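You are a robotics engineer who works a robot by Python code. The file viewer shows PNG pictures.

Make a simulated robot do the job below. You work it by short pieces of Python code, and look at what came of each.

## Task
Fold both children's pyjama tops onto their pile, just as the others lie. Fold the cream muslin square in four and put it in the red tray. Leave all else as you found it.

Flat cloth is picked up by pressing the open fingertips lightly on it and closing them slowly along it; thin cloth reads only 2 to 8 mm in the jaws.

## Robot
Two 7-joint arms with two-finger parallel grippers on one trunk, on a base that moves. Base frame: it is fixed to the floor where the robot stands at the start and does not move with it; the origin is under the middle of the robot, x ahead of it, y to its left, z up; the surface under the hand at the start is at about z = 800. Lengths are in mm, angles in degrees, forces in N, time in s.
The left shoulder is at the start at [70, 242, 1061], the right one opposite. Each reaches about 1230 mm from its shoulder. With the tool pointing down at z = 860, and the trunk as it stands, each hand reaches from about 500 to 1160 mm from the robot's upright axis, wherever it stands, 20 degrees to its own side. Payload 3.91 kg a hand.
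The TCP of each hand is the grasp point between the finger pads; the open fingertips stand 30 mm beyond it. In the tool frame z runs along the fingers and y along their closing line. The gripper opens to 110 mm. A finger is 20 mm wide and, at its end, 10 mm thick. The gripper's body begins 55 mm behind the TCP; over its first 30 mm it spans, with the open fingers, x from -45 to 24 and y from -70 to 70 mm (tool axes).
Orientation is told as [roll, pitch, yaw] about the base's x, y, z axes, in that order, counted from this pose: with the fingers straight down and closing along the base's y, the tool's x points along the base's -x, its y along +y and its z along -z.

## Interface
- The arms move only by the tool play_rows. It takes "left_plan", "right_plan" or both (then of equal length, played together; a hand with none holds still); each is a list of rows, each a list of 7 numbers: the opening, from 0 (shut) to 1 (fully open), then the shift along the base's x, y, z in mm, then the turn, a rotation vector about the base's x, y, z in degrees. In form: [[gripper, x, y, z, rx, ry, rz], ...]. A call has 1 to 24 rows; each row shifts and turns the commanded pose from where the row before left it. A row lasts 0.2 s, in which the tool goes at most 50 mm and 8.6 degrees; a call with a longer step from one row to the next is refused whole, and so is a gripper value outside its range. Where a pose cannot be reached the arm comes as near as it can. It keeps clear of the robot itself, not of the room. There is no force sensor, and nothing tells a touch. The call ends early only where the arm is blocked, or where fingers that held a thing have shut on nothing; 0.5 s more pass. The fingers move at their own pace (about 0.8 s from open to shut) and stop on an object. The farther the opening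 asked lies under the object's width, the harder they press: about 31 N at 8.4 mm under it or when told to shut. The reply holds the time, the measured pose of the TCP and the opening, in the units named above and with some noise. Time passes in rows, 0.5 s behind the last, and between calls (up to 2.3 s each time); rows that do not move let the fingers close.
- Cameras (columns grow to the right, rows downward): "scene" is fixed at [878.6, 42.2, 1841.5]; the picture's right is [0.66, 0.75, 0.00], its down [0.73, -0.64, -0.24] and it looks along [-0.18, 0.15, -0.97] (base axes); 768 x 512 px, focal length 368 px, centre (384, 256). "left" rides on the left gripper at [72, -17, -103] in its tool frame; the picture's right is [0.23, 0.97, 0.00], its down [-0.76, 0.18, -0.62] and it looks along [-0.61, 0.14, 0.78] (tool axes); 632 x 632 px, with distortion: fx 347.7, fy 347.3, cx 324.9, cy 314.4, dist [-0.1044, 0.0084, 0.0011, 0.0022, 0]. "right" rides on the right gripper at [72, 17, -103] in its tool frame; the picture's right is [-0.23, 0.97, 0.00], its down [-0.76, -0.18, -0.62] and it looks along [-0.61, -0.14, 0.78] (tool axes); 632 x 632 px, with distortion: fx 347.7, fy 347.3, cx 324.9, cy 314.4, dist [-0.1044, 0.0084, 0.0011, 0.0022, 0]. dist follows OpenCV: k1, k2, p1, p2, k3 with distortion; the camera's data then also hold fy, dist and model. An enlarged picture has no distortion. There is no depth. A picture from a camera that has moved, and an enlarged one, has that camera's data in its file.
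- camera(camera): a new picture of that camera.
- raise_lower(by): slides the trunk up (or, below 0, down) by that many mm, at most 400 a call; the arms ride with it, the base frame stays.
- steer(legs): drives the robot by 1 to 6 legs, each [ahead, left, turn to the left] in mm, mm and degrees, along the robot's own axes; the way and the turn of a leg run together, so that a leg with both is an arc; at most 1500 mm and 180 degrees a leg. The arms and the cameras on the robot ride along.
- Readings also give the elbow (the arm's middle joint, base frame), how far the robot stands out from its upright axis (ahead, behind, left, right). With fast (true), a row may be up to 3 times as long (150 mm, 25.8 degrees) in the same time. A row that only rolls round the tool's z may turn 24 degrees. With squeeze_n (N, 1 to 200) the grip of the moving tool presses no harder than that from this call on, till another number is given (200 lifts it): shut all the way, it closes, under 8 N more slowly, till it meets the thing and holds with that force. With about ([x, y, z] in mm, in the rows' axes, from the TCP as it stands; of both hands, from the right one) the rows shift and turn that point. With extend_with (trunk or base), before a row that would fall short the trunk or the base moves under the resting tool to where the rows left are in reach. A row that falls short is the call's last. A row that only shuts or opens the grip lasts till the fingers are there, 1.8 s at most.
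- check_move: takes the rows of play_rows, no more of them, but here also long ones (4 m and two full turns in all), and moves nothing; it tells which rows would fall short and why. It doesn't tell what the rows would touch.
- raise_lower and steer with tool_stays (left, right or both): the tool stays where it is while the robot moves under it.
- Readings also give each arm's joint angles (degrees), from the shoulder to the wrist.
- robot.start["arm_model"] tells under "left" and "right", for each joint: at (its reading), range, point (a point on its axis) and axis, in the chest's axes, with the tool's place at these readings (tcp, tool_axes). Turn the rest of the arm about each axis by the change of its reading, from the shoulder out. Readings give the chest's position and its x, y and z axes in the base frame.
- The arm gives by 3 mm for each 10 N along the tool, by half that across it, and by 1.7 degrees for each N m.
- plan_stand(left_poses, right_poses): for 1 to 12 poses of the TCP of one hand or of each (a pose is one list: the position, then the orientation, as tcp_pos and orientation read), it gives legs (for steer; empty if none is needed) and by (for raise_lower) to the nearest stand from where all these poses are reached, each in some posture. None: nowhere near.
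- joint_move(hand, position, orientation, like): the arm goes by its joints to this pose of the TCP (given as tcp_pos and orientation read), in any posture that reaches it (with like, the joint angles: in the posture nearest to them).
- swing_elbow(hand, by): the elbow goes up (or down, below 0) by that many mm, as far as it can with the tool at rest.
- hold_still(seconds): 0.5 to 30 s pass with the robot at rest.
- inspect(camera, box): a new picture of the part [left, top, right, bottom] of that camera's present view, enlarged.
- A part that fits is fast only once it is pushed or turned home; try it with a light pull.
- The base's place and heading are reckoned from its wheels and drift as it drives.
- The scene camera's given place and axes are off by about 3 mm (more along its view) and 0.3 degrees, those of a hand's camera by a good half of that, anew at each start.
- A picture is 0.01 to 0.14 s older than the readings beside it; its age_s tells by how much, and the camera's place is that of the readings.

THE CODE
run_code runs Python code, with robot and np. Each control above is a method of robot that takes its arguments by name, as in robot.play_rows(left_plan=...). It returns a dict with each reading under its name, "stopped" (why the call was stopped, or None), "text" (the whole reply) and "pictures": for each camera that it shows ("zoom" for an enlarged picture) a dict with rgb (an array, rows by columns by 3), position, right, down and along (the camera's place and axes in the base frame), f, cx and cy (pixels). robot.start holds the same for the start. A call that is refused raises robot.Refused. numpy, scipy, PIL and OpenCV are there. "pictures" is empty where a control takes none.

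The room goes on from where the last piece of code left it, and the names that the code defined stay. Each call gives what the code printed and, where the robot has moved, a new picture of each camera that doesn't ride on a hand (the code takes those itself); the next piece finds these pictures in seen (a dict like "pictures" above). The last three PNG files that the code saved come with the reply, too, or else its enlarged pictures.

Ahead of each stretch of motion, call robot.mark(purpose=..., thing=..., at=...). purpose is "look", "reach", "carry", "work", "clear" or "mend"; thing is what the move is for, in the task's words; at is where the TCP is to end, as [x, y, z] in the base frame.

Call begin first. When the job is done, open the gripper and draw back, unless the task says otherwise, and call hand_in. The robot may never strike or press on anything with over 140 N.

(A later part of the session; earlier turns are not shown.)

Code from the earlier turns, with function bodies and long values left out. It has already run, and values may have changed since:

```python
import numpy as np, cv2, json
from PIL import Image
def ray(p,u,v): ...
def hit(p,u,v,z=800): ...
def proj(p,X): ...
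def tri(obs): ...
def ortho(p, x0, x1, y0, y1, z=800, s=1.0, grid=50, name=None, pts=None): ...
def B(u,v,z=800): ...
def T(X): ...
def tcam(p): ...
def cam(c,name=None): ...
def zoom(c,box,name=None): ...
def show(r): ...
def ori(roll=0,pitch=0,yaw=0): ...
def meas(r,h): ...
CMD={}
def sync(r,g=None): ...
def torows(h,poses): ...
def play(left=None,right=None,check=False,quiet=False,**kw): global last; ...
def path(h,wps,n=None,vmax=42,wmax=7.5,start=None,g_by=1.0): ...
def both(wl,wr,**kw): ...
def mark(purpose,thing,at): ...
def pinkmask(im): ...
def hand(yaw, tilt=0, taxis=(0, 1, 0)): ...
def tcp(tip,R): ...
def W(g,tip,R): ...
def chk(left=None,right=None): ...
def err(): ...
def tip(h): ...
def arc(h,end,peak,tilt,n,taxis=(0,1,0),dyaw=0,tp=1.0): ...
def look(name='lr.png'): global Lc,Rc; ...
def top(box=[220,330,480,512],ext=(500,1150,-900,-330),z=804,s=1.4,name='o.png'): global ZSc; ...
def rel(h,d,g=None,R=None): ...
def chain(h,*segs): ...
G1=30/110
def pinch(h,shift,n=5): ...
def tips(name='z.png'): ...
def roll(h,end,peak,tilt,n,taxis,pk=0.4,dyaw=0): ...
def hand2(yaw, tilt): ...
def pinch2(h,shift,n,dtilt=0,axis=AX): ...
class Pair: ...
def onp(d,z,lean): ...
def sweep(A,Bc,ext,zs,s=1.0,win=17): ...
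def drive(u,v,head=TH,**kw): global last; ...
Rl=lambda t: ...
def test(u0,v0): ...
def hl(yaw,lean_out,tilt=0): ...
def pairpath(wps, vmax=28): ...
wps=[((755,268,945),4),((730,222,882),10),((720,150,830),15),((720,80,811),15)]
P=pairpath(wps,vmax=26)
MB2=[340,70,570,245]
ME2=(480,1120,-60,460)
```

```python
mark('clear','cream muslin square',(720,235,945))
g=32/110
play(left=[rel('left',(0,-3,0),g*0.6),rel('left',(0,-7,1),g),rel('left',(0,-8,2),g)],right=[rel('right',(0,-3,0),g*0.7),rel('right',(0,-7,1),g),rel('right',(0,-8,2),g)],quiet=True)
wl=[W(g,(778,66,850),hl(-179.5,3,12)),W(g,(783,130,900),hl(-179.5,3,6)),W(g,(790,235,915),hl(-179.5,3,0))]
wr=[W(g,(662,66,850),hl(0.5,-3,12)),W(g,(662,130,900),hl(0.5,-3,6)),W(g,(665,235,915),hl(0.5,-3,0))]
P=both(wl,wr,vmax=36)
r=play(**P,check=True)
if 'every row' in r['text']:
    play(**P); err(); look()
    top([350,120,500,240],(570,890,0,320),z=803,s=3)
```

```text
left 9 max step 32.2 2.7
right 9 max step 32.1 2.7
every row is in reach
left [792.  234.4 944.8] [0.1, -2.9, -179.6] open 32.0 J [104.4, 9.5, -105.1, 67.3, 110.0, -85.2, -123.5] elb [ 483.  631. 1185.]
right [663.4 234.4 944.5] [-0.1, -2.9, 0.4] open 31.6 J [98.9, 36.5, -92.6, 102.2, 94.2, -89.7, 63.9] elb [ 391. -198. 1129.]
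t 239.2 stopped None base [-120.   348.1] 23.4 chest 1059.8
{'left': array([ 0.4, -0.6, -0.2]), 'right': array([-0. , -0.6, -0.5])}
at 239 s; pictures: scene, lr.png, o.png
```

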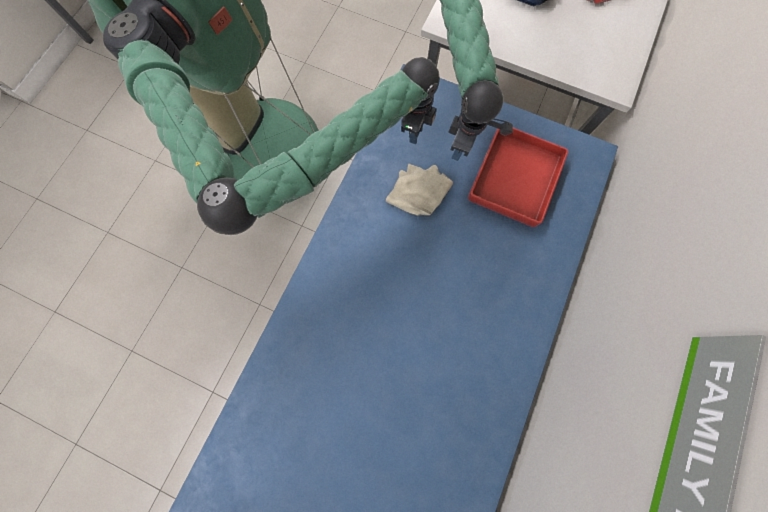

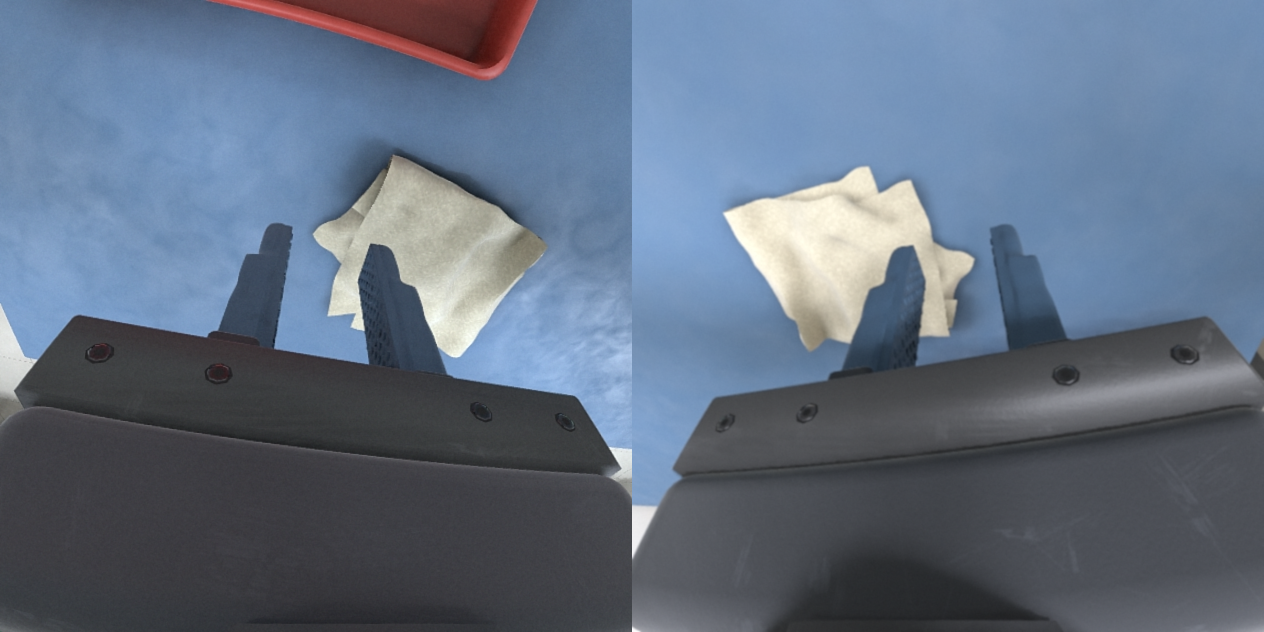

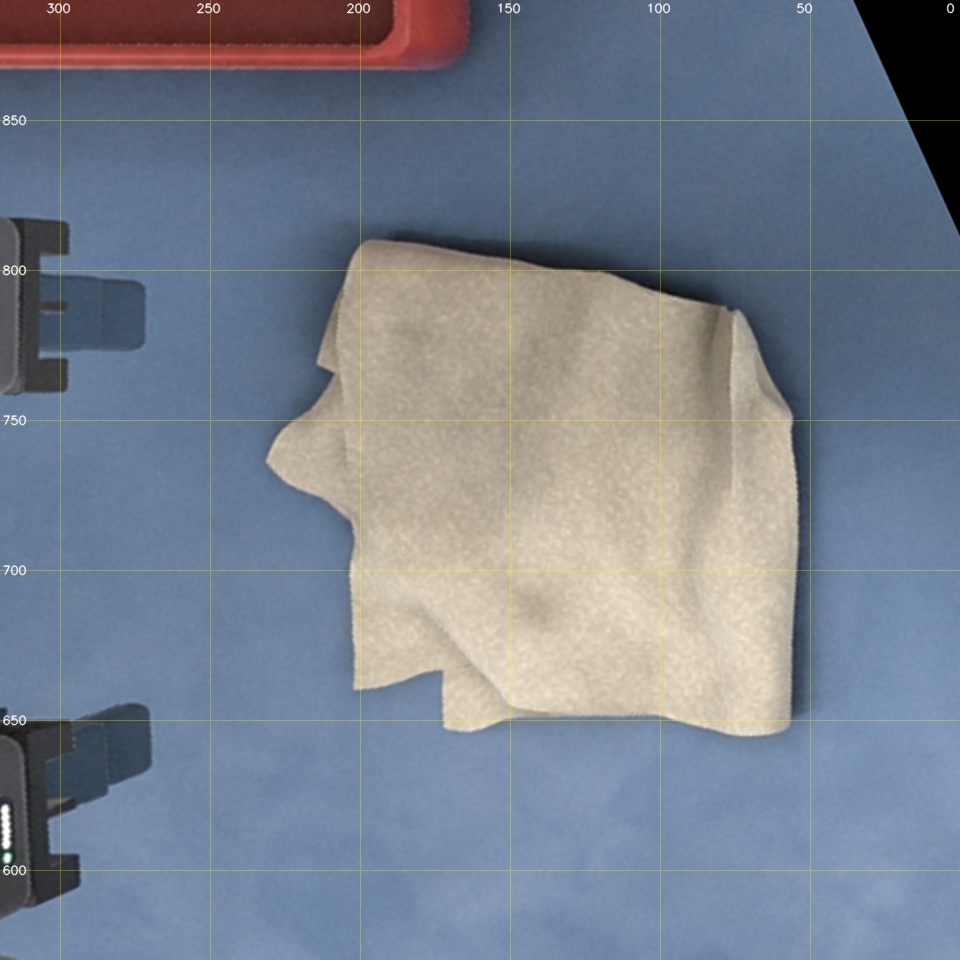

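```python
ZL=zoom('left',[300,130,560,390]); ZR=zoom('right',[85,130,355,400])
Image.fromarray(np.hstack([ZL['rgb'],ZR['rgb']])).save('z.png')
a=ortho(ZL,600,850,30,270,z=804,s=2.6); b=ortho(ZR,600,850,30,270,z=804,s=2.6)
Image.fromarray(np.hstack([a,b])).save('o2.png')
a=zoom('left',[305,140,425,260]); b=zoom('right',[190,150,320,280])
Image.fromarray(np.hstack([a['rgb'],b['rgb']])).save('z2.png')
```

```text
at 239 s; pictures: z.png, o2.png, z2.png
```

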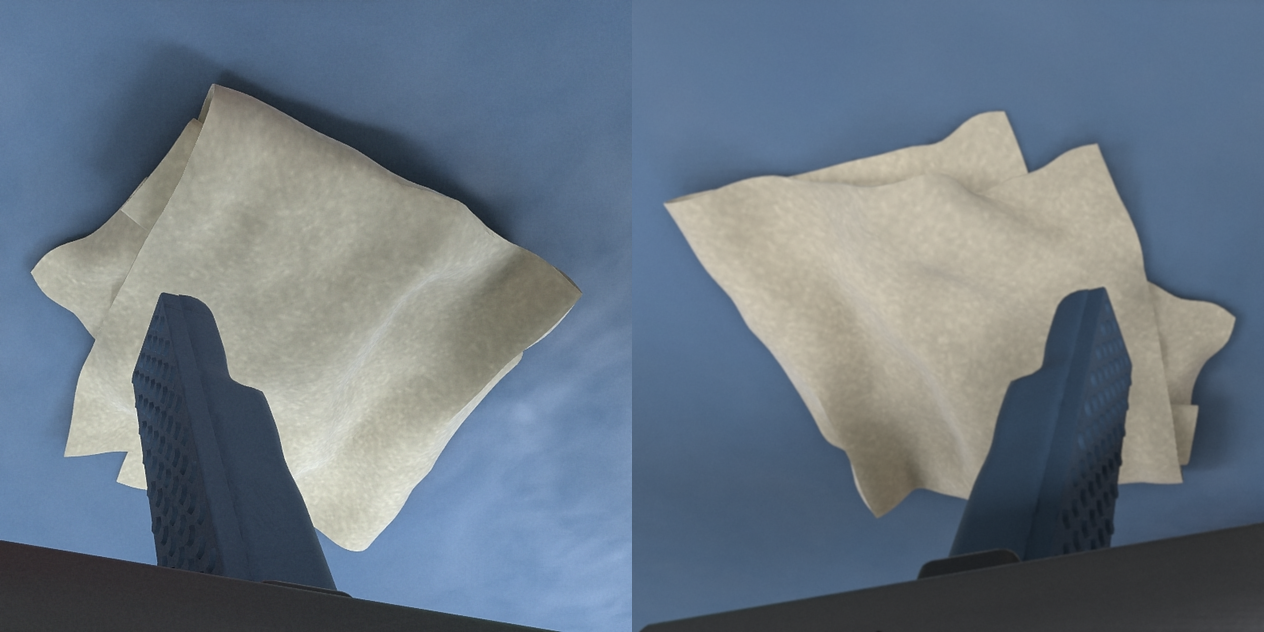

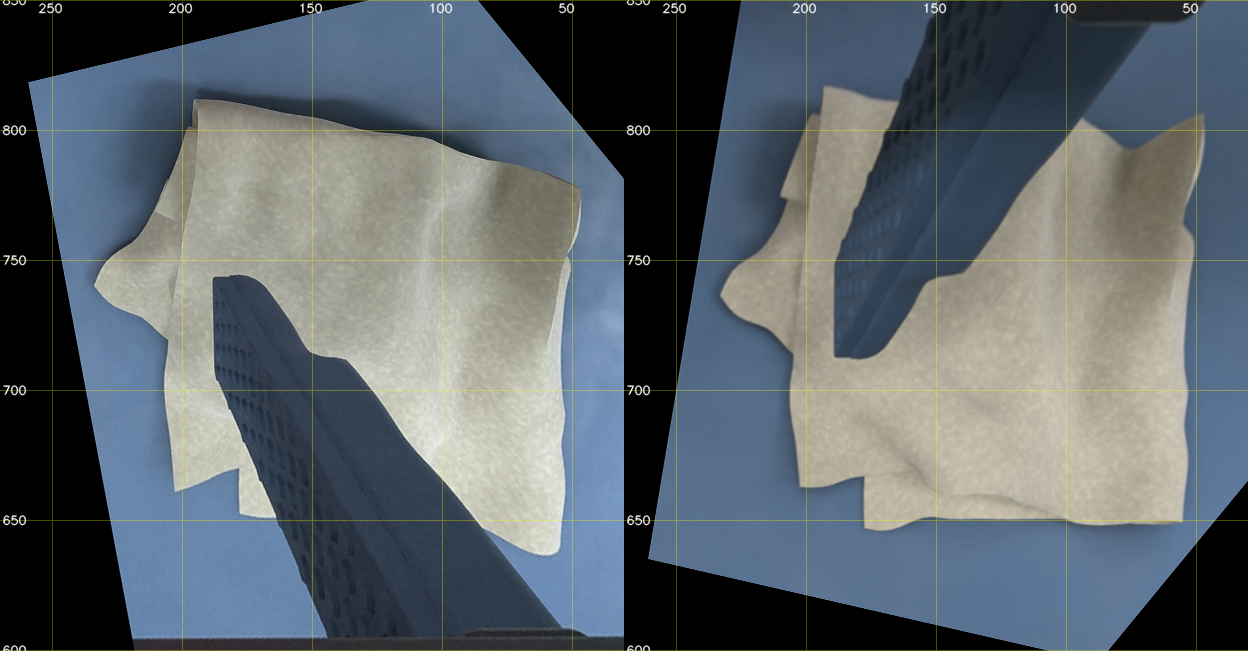

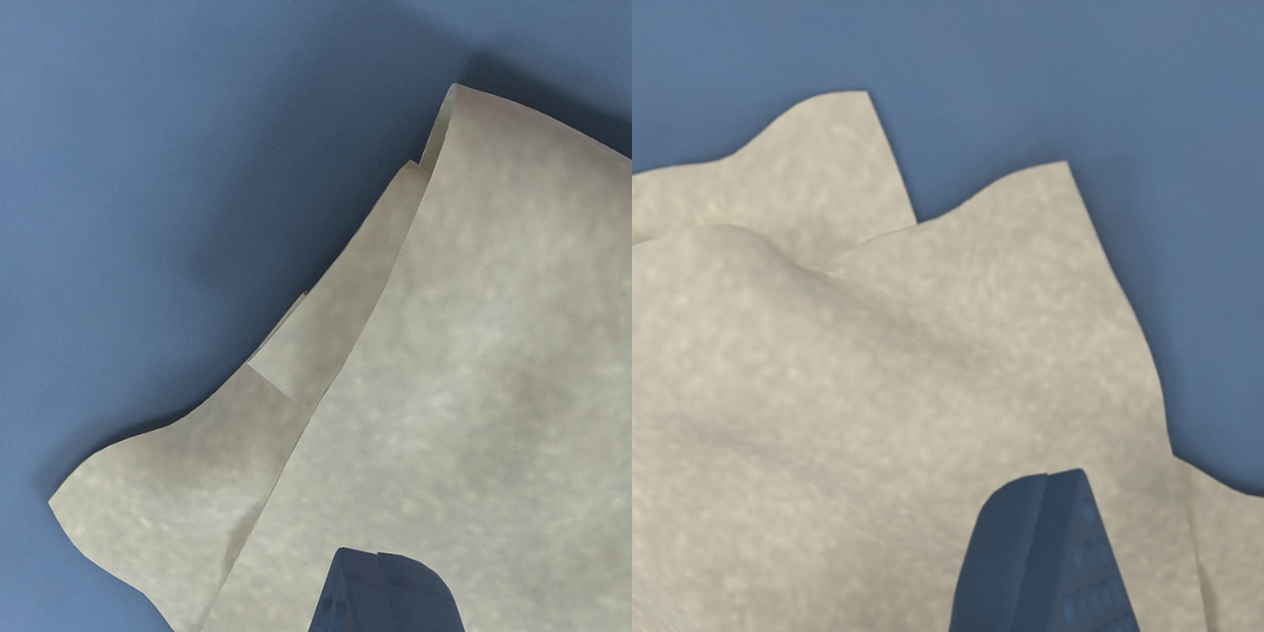

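```python
mark('mend','cream muslin square',(676,182,830))
RA=hl(0.5,-1,-1.5)
wr=[W(G1,(675,186,845),RA),W(G1,(676,182,816),RA)]
P=dict(right=path('right',wr,vmax=34))
r=play(**P,check=True)
if 'every row' in r['text']:
    play(**P); err()
    ZR=zoom('right',[200,110,460,370],'z.png')
    t=tip('right')
    pts=[(t[0]+du,t[1]+dv) for du in (-10,10) for dv in (-25,-15,15,25)]
    ortho(ZR,620,760,110,250,z=802,s=5,grid=10,name='o2.png',pts=pts)
```

```text
right 6 max step 26.9 1.1
every row is in reach
left [791.6 234.2 944.8] [0.1, -3.0, -179.6] open 32.0 J [104.4, 9.5, -105.0, 67.3, 110.1, -85.3, -123.5] elb [ 483.  631. 1185.]
right [675.9 182.5 845.8] [-1.2, -1.0, 0.4] open 31.6 J [93.2, 39.8, -95.9, 101.0, 89.5, -86.1, 59.5] elb [ 378. -222. 1081.]
t 240.9 stopped None base [-120.   348.1] 23.4 chest 1059.7
{'left': array([ 0.1, -0.8, -0.2]), 'right': array([ 0.4, -0.3, -0.2])}
at 241 s; pictures: scene, z.png, o2.png
```

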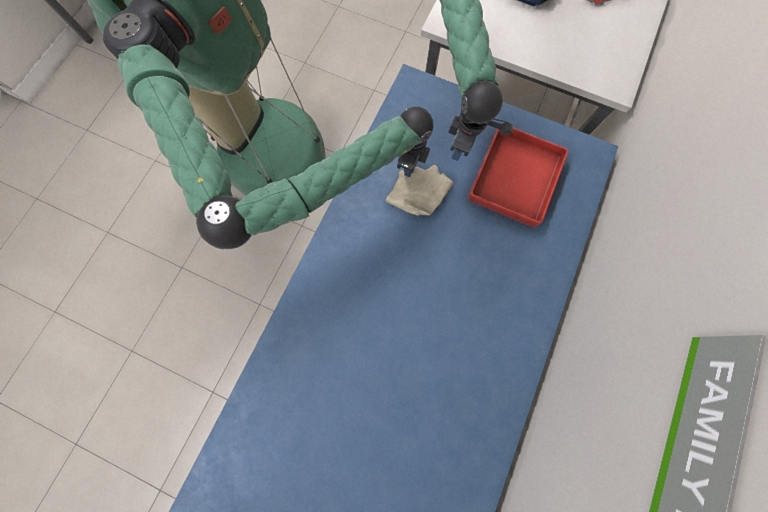

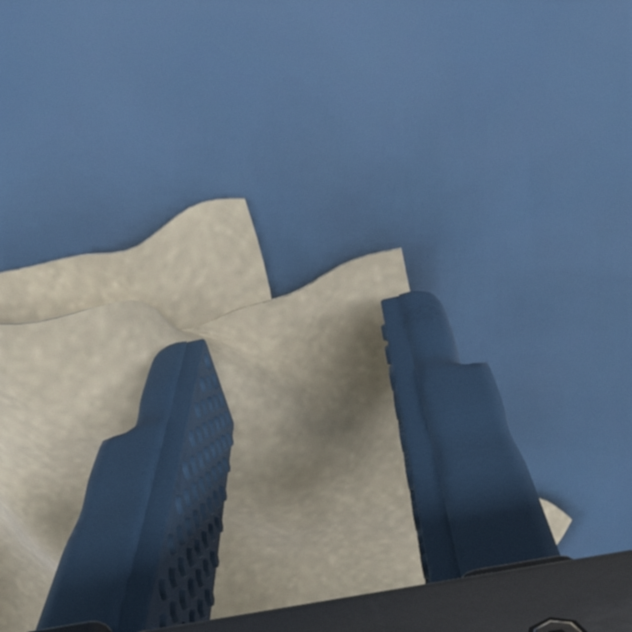

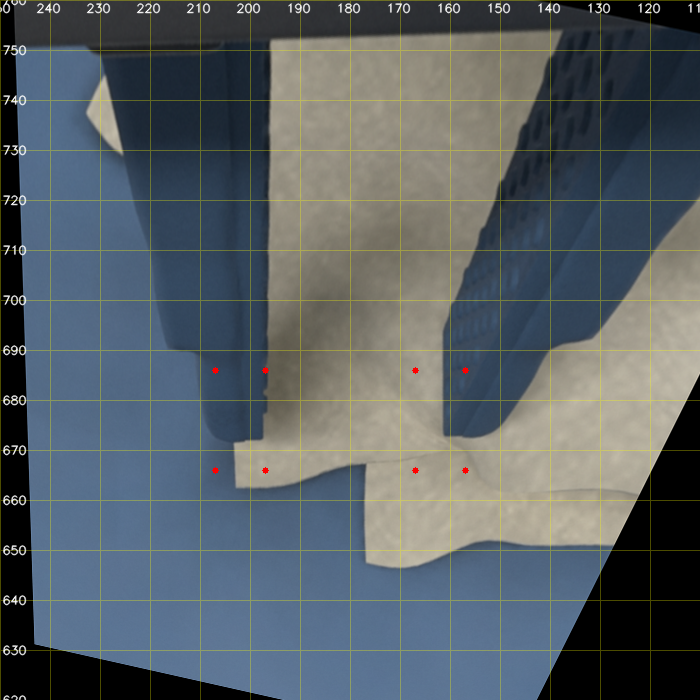

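```python
g=CMD['right']['g']
play(right=[W(g,(679,181.5,807),RA),W(g,(680,181,801),RA),W(g,(680,181,799.3),RA)],quiet=True)
play(right=pinch('right',(0,5,0),6)); err()
ZR=zoom('right',[230,140,430,340],'z.png')
```

```text
left [791.8 234.3 944.9] [0.1, -3.0, -179.6] open 32.0 J [104.4, 9.4, -105.0, 67.1, 110.1, -85.4, -123.6] elb [ 483.  631. 1184.]
right [679.7 187.2 832.2] [-1.7, -1.1, 0.7] open 2.0 J [93.0, 38.9, -96.9, 100.2, 89.0, -85.3, 59.4] elb [ 383. -216. 1077.]
t 244.0 stopped None base [-120.   348.1] 23.4 chest 1057.6
{'left': array([ 0.3, -0.7, -0.1]), 'right': array([0.3, 0.4, 2.9])}
at 244 s; pictures: scene, z.png
```

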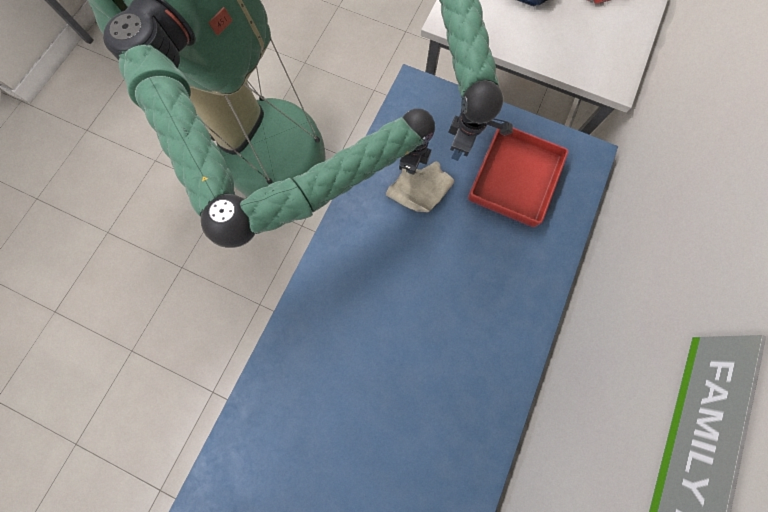

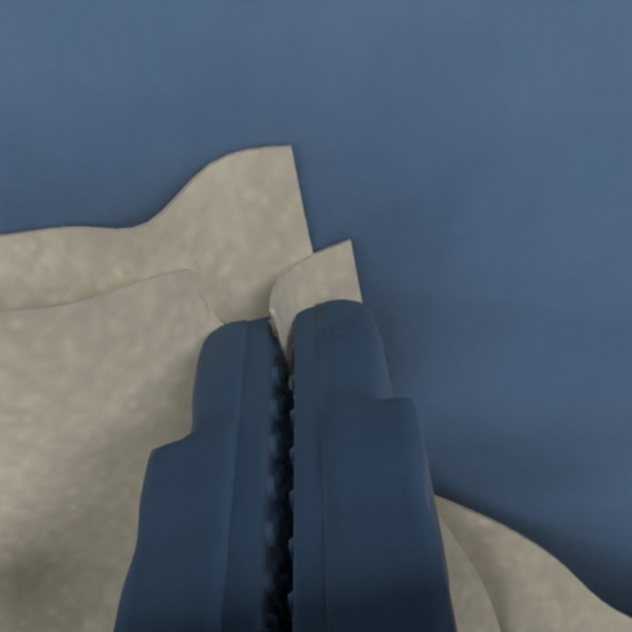

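```python
mark('mend','cream muslin square',(662,-45,895))
wr=[W(0,(678,168,840),hl(0.5,-1,2)),W(0,(670,90,895),hl(0.5,-1,8)),W(0,(664,10,893),hl(0.5,-1,13)),W(0,(662,-45,868),hl(0.5,-1,15))]
pr=path('right',wr,vmax=30)
n=len(pr)
pl=[(CMD['left']['g'],CMD['left']['p'],CMD['left']['R'])]*6+path('left',[W(G1,(720,215,895),hl(-179.5,1,0)),W(G1,(668,175,862),hl(-179.5,0,-1))],n=n-5,vmax=34)
r=play(left=pl,right=pr,check=True)
if 'every row' in r['text']:
    play(left=pl,right=pr); err(); look()
    top([330,130,500,270],(570,890,-120,300),z=803,s=2.4)
```

```text
left 13 max step 28.3 0.8
right 13 max step 28.2 2.2
every row is in reach
left [668.4 175.4 891.8] [0.7, -0.2, -179.7] open 32.0 J [104.9, 10.4, -106.6, 86.1, 105.8, -76.6, -106.6] elb [ 481.  641. 1188.]
right [661.8 -52.1 896.7] [14.7, -1.1, 0.4] open 2.0 J [91.5, 61.9, -88.6, 99.4, 101.9, -82.7, 35.1] elb [ 223. -361. 1068.]
t 247.1 stopped None base [-120.   348.1] 23.4 chest 1059.2
{'left': array([ 0.4, -0.1, -0.2]), 'right': array([ 0.3,  0.7, -0.3])}
at 247 s; pictures: scene, lr.png, o.png
```

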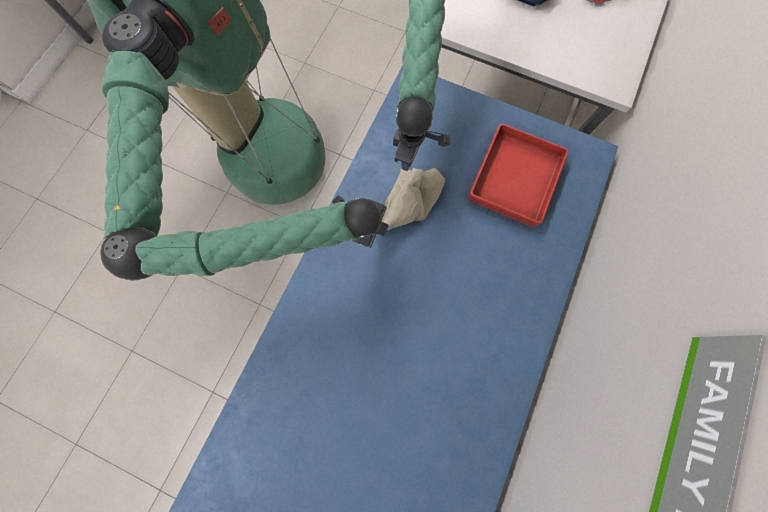

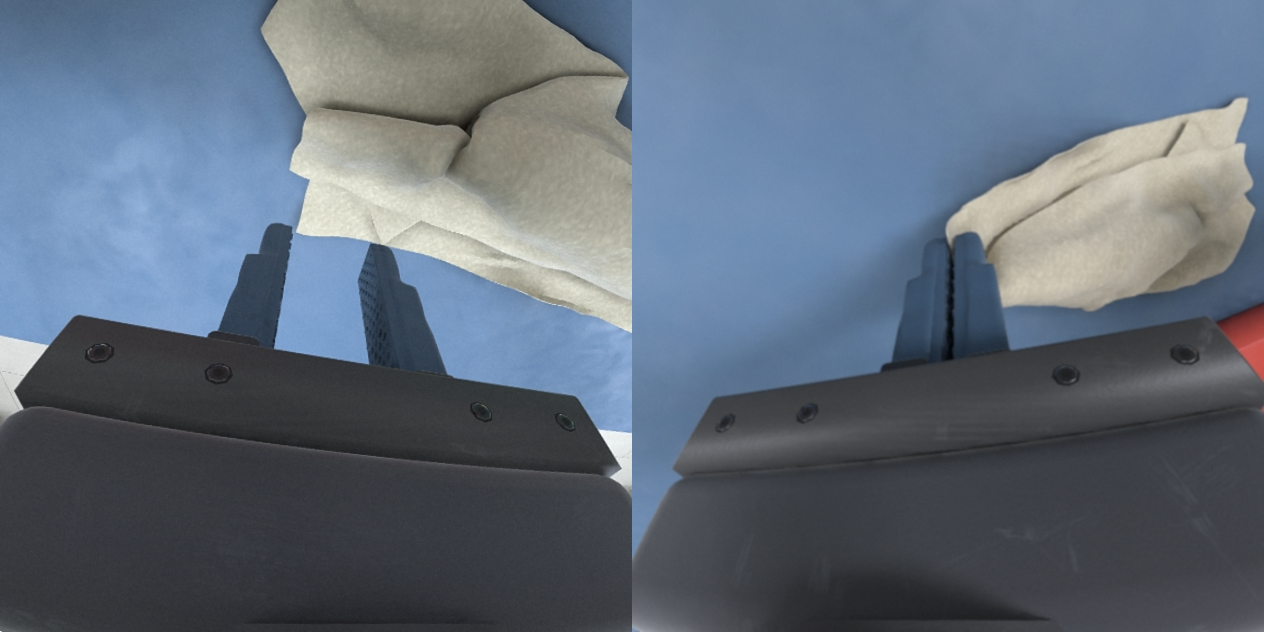

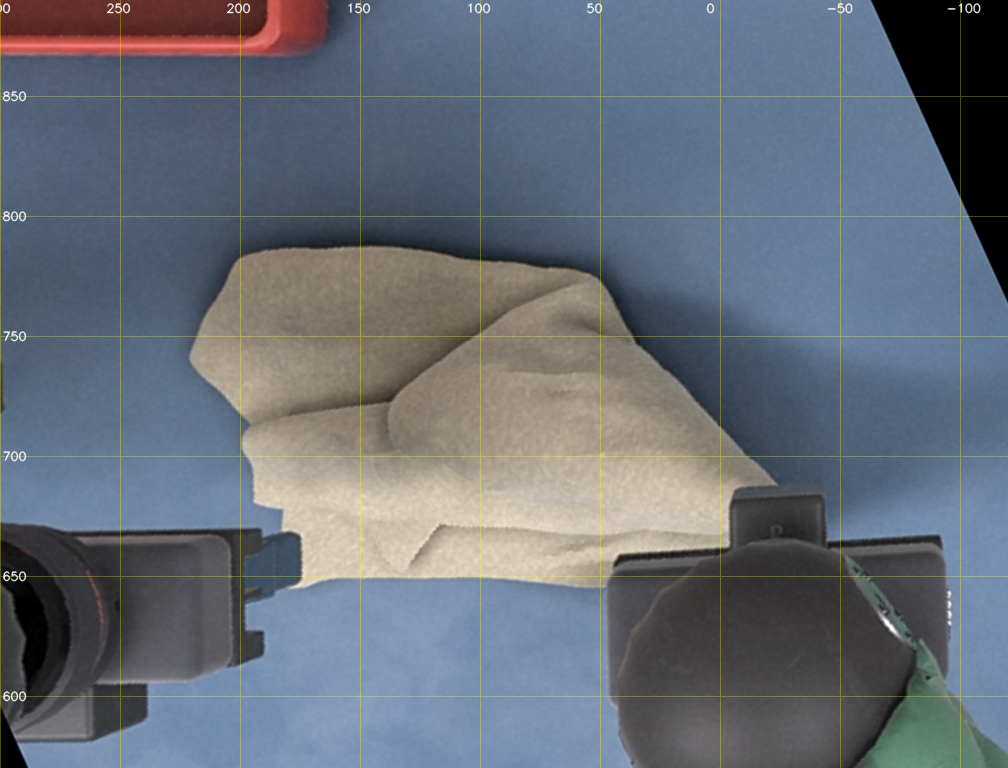

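```python
ZL=zoom('left',[270,80,490,300],'z.png')
ortho(ZL,620,740,90,220,z=802.5,s=6,grid=10,name='o2.png');
```

```text
at 247 s; pictures: z.png, o2.png
```

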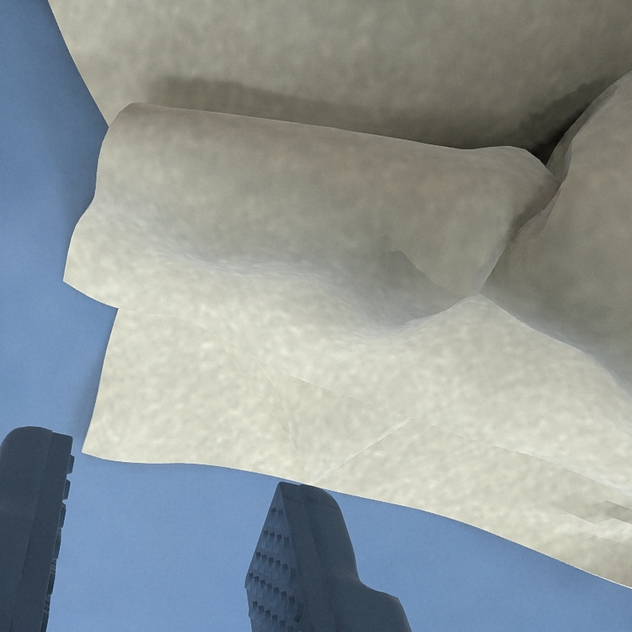

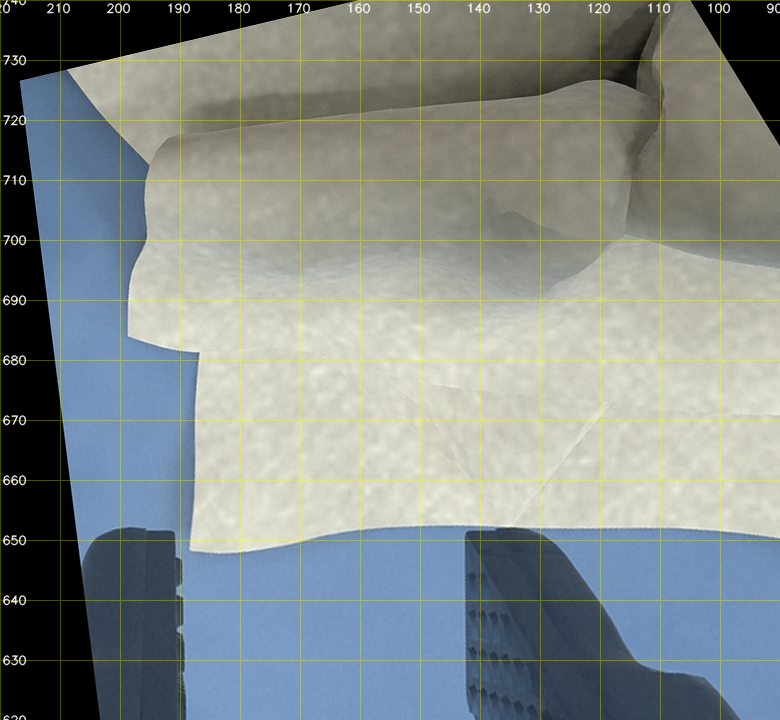

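```python
mark('mend','cream muslin square',(661,163,829))
g=28/110; RB=hl(-179.5,0,-0.5)
play(left=path('left',[W(g,(662,169,820),RB),W(g,(661,168,801.5),RB)],n=4)+[W(g,(661,168,799.2),RB)],quiet=True)
play(left=pinch('left',(0,-6,0),6)); err()
tips()
```

```text
left [661.8 161.9 832. ] [0.6, -0.2, -179.4] open 1.4 J [101.8, 8.5, -109.0, 85.6, 103.4, -73.2, -104.9] elb [ 489.  623. 1159.]
right [661.6 -52.2 896.9] [14.8, -1.2, 0.4] open 2.0 J [91.4, 61.8, -88.6, 99.3, 101.9, -82.7, 35.1] elb [ 223. -361. 1068.]
t 255.7 stopped None base [-120.   348.1] 23.4 chest 1059.5
{'left': array([ 0.8, -0.3,  2.8]), 'right': array([ 0.2,  0.6, -0.1])}
at 256 s; pictures: scene, z.png
```

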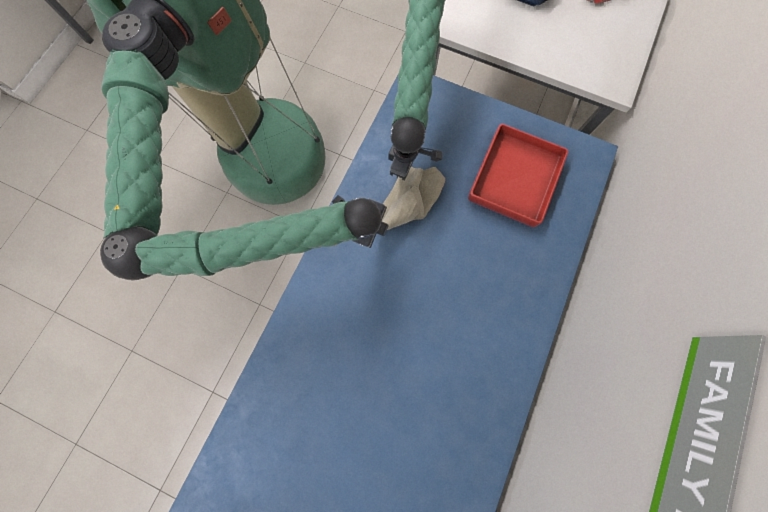

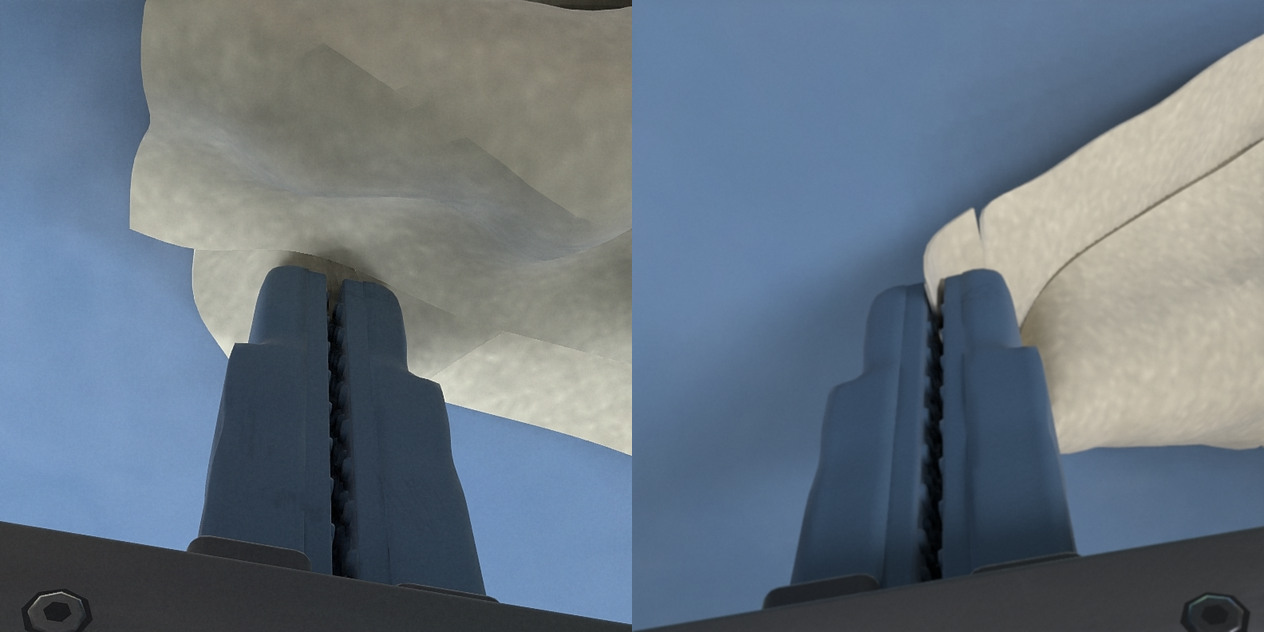

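```python
mark('mend','cream muslin square',(610,170,1165))
RL=hl(-179.5,0,-8); RR=hl(0.5,0,8)
wl=[W(0,(660,163,840),hl(-179.5,0,-2)),W(0,(660,166,900),hl(-179.5,0,-5)),W(0,(655,170,1010),RL),W(0,(610,170,1135),RL)]
wr=[W(0,(662,-50,880),hl(0.5,-1,14)),W(0,(662,-55,915),hl(0.5,0,11)),W(0,(655,-58,1010),RR),W(0,(610,-58,1135),RR)]
pl=path('left',wl,vmax=34)
# right hand follows the same heights
pr=[]
for k,(g,p,R) in enumerate(pl):
    t=p-R.apply([0,0,30.]); s=min(1,(t[2]-799)/200)
    z=t[2]+(868-799)*(1-s)**2*(1)
    pr.append(W(0,(t[0]+1*(1-s),-45-13*s,max(868,z)),hl(0.5,-1*(1-s),15-7*s)))
r=play(left=pl,right=pr,check=True)
if 'every row' in r['text']:
    play(left=pl,right=pr); err(); look()
    S=cam('scene'); uv=proj(S,np.array([620,55,1000.])); zs=zoom('scene',[uv[0]-105,uv[1]-70,uv[0]+105,uv[1]+70],'zs.png')
```

```text
left 12 max step 33.4 1.8
right 12 max step 33.4 1.2
every row is in reach
left [ 609.8  174.5 1164.5] [8.1, -0.4, -179.6] open 1.4 J [117.7, 14.2, -93.9, 87.3, 118.6, -86.2, -105.2] elb [ 433.  676. 1307.]
right [ 610.3  -62.1 1164.7] [7.9, 0.0, 0.4] open 2.0 J [109.7, 59.7, -83.3, 97.6, 109.6, -106.5, 41.3] elb [ 221. -350. 1168.]
t 259.1 stopped None base [-120.   348.1] 23.4 chest 1060.6
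{'left': array([-0.2,  0.3, -0.2]), 'right': array([ 0.3,  0.1, -0. ])}
at 260 s; pictures: scene, lr.png, zs.png
```

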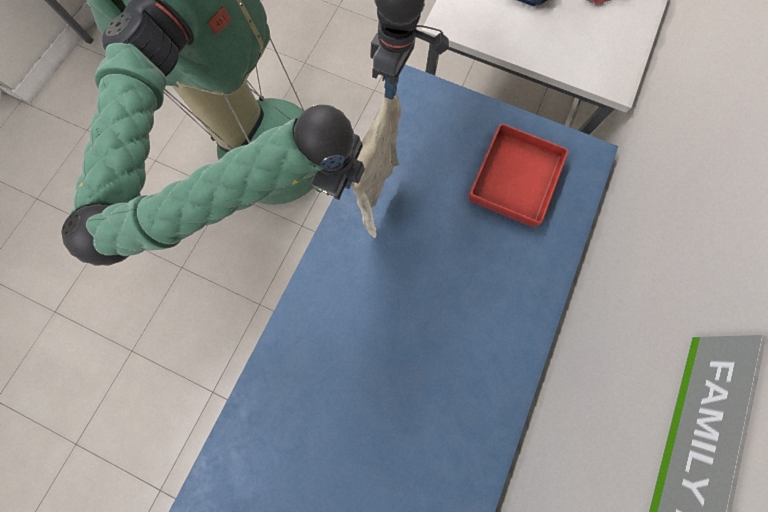

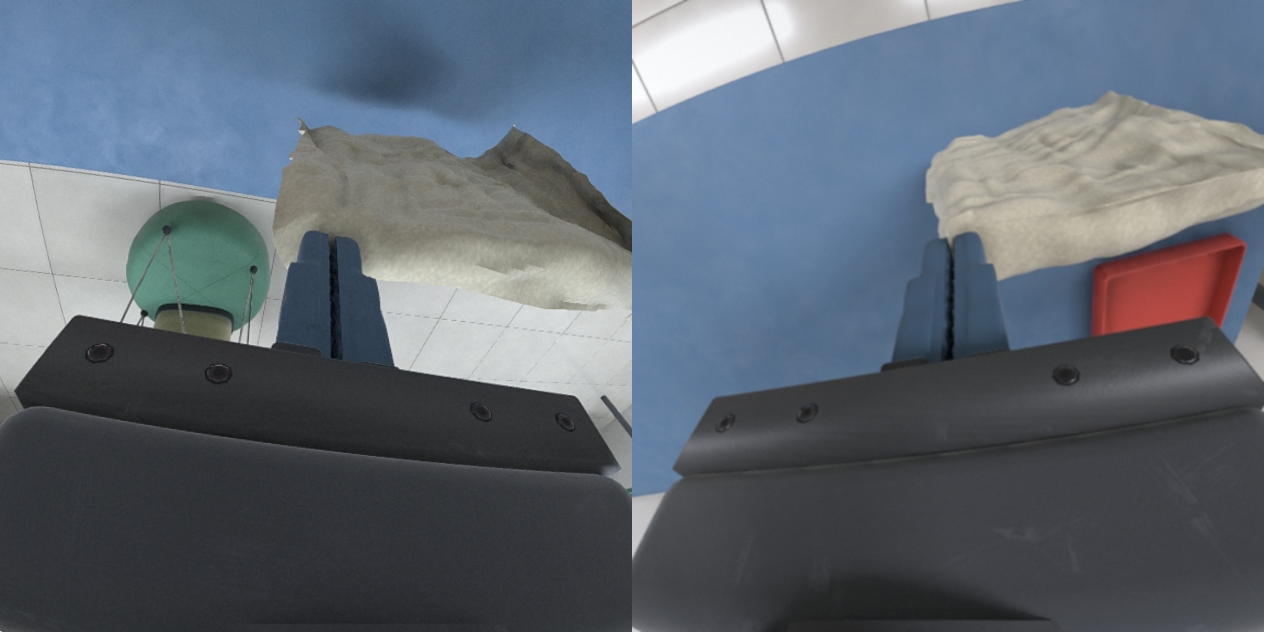

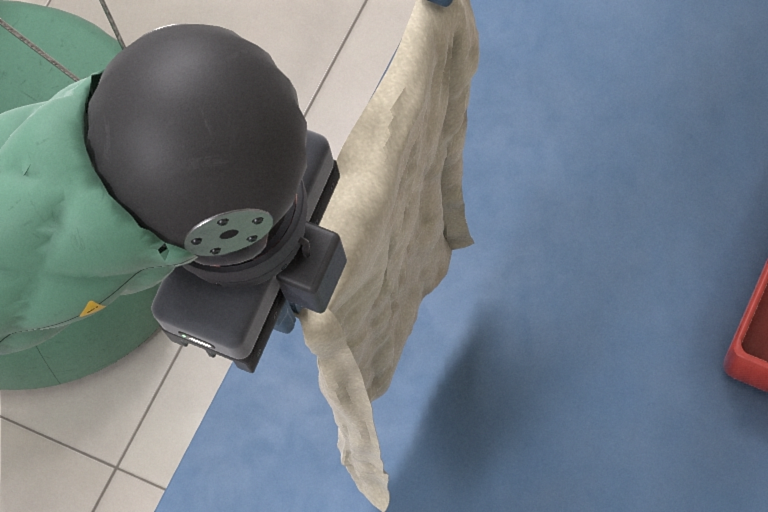

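```python
look()
ZL=zoom('left',[250,20,632,402]); ZR=zoom('right',[270,20,632,382])
Image.fromarray(np.hstack([ZL['rgb'],ZR['rgb']])).save('z.png')
S=cam('scene'); zs=zoom('scene',[270,80,510,240],'zs.png')
```

```text
at 261 s; pictures: lr.png, z.png, zs.png
```

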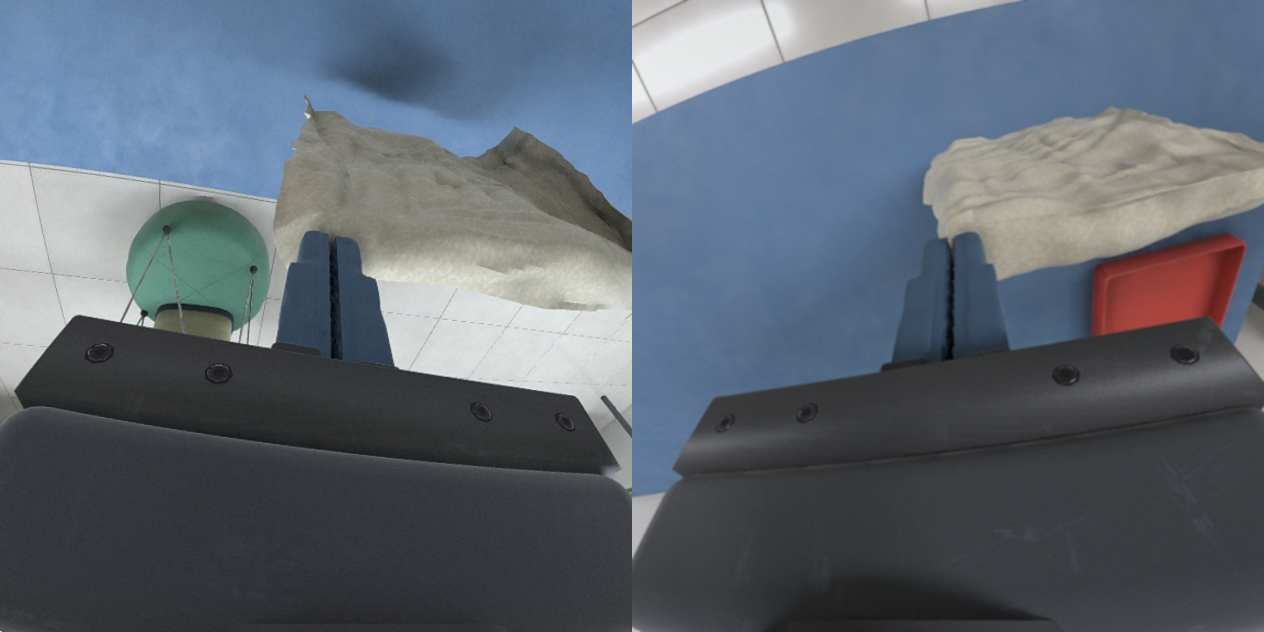

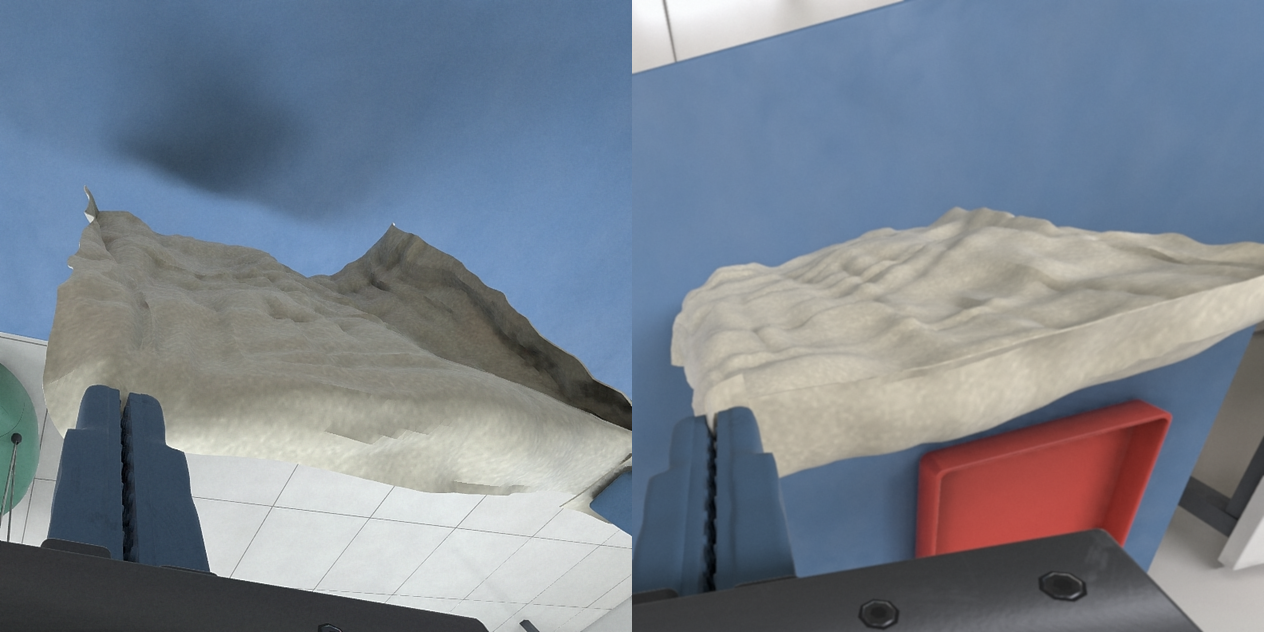

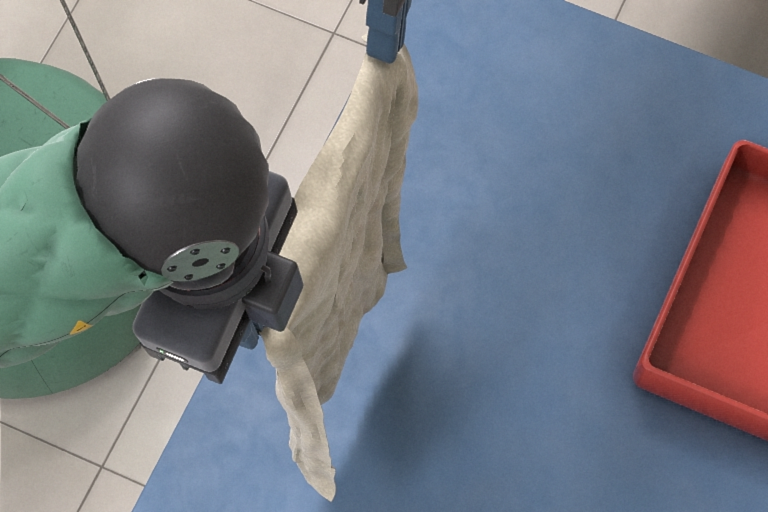

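```python
print(tri([(ZL,85,186),(zs,407,267)]))
print(tri([(ZL,393,224),(zs,333,499)]))
print(tri([(ZL,318,277),(zs,332,402)]))
a=zoom('left',[280,80,400,200]); b=zoom('left',[440,100,600,260])
Image.fromarray(np.hstack([a['rgb'],b['rgb']])).save('z.png')
c=zoom('scene',[330,140,450,240],'zs.png')
```

```text
(array([638.75026122, 161.00218245, 855.55830101]), [0.7, 0.7])
(array([671.19453589, -74.61522098, 878.44344429]), [1.2, 1.2])
(array([635.47953416,  -8.50861959, 918.30122475]), [6.7, 6.7])
at 261 s; pictures: z.png, zs.png
```

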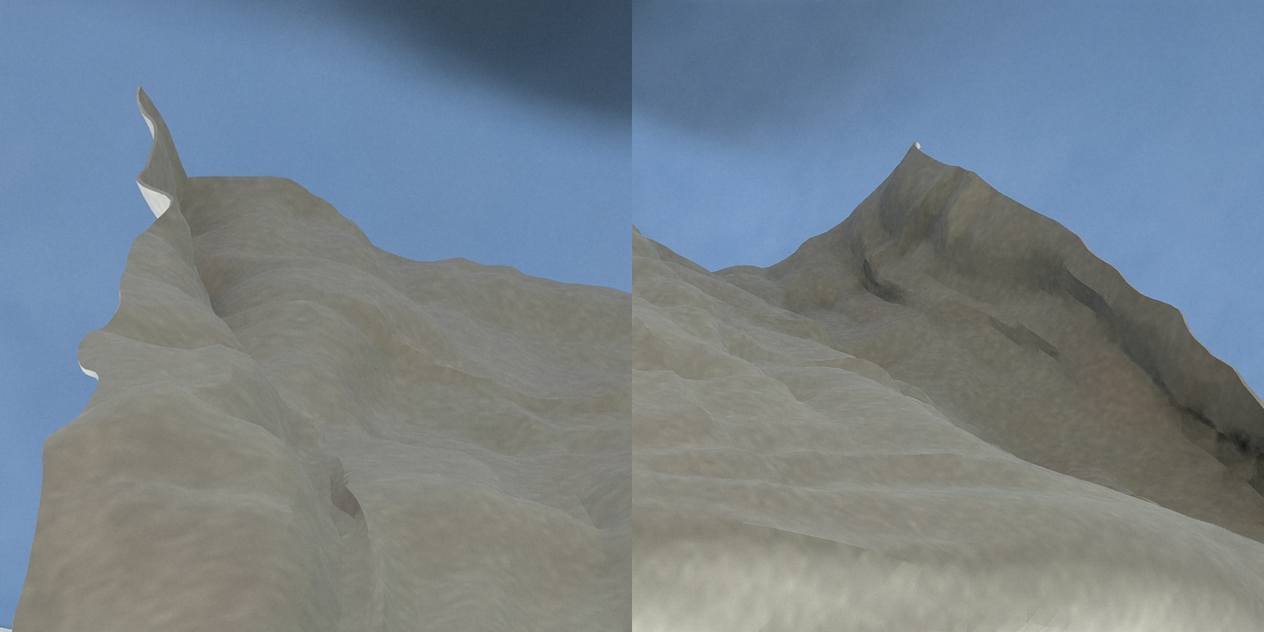

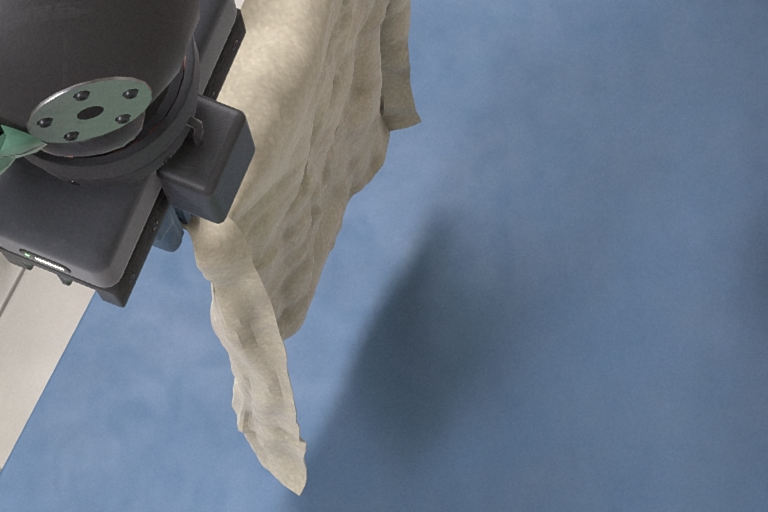

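```python
def sq(wps,half=115,vmax=30,g=0,**kw):
    # wps: (mid tip, lean about v, inward tilt)
    wl=[W(g,np.array(m,float)+[0,half,0],hl(-179.5,l,-t)) for m,l,t in wps]
    wr=[W(g,np.array(m,float)-[0,half,0],hl(0.5,l,t)) for m,l,t in wps]
    return both(wl,wr,vmax=vmax,**kw)
wps=[((555,68,1112),0,8),((545,70,1082),0,8),((600,52,1045),0,8),((735,40,1012),0,8),((790,40,950),-2,7),((822,40,897),-4,6)]
P=sq(wps,vmax=28)
r=play(**P,check=True)
```

```text
left 18 max step 27.6 1.0
right 18 max step 27.6 1.0
every row is in reach
at 261 s; pictures: scene
```

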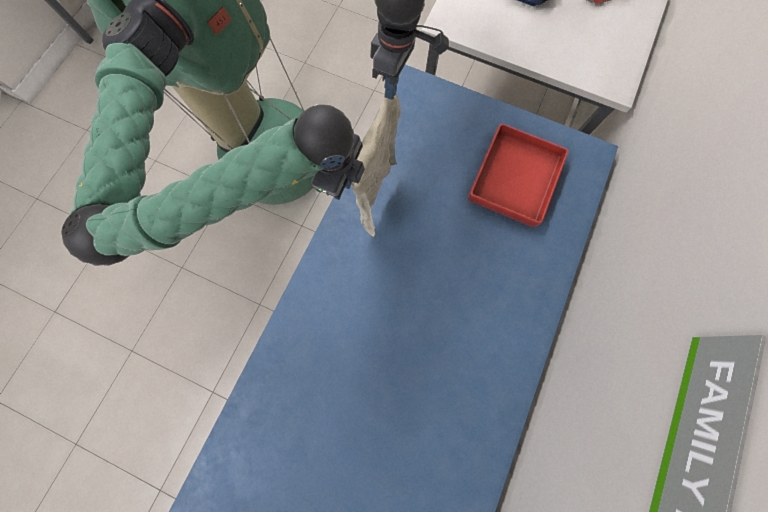

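```python
mark('work','cream muslin square',(822,155,927))
play(**P); err(); look()
top([320,100,530,300],(500,920,-160,300),z=801,s=2.2)
```

```text
left [819.7 158.7 926.7] [6.2, 3.6, -179.1] open 1.4 J [101.6, 3.9, -103.8, 61.3, 106.3, -76.6, -122.8] elb [ 489.  579. 1166.]
right [819.7 -77.3 926.4] [6.1, -3.9, 0.2] open 2.0 J [94.1, 47.4, -89.8, 74.5, 95.1, -87.2, 25.5] elb [ 329. -277. 1094.]
t 265.4 stopped None base [-120.   348.1] 23.4 chest 1065.1
{'left': array([-0.2,  0.6, -0.1]), 'right': array([-0.2,  0.9, -0.4])}
at 266 s; pictures: scene, lr.png, o.png
```

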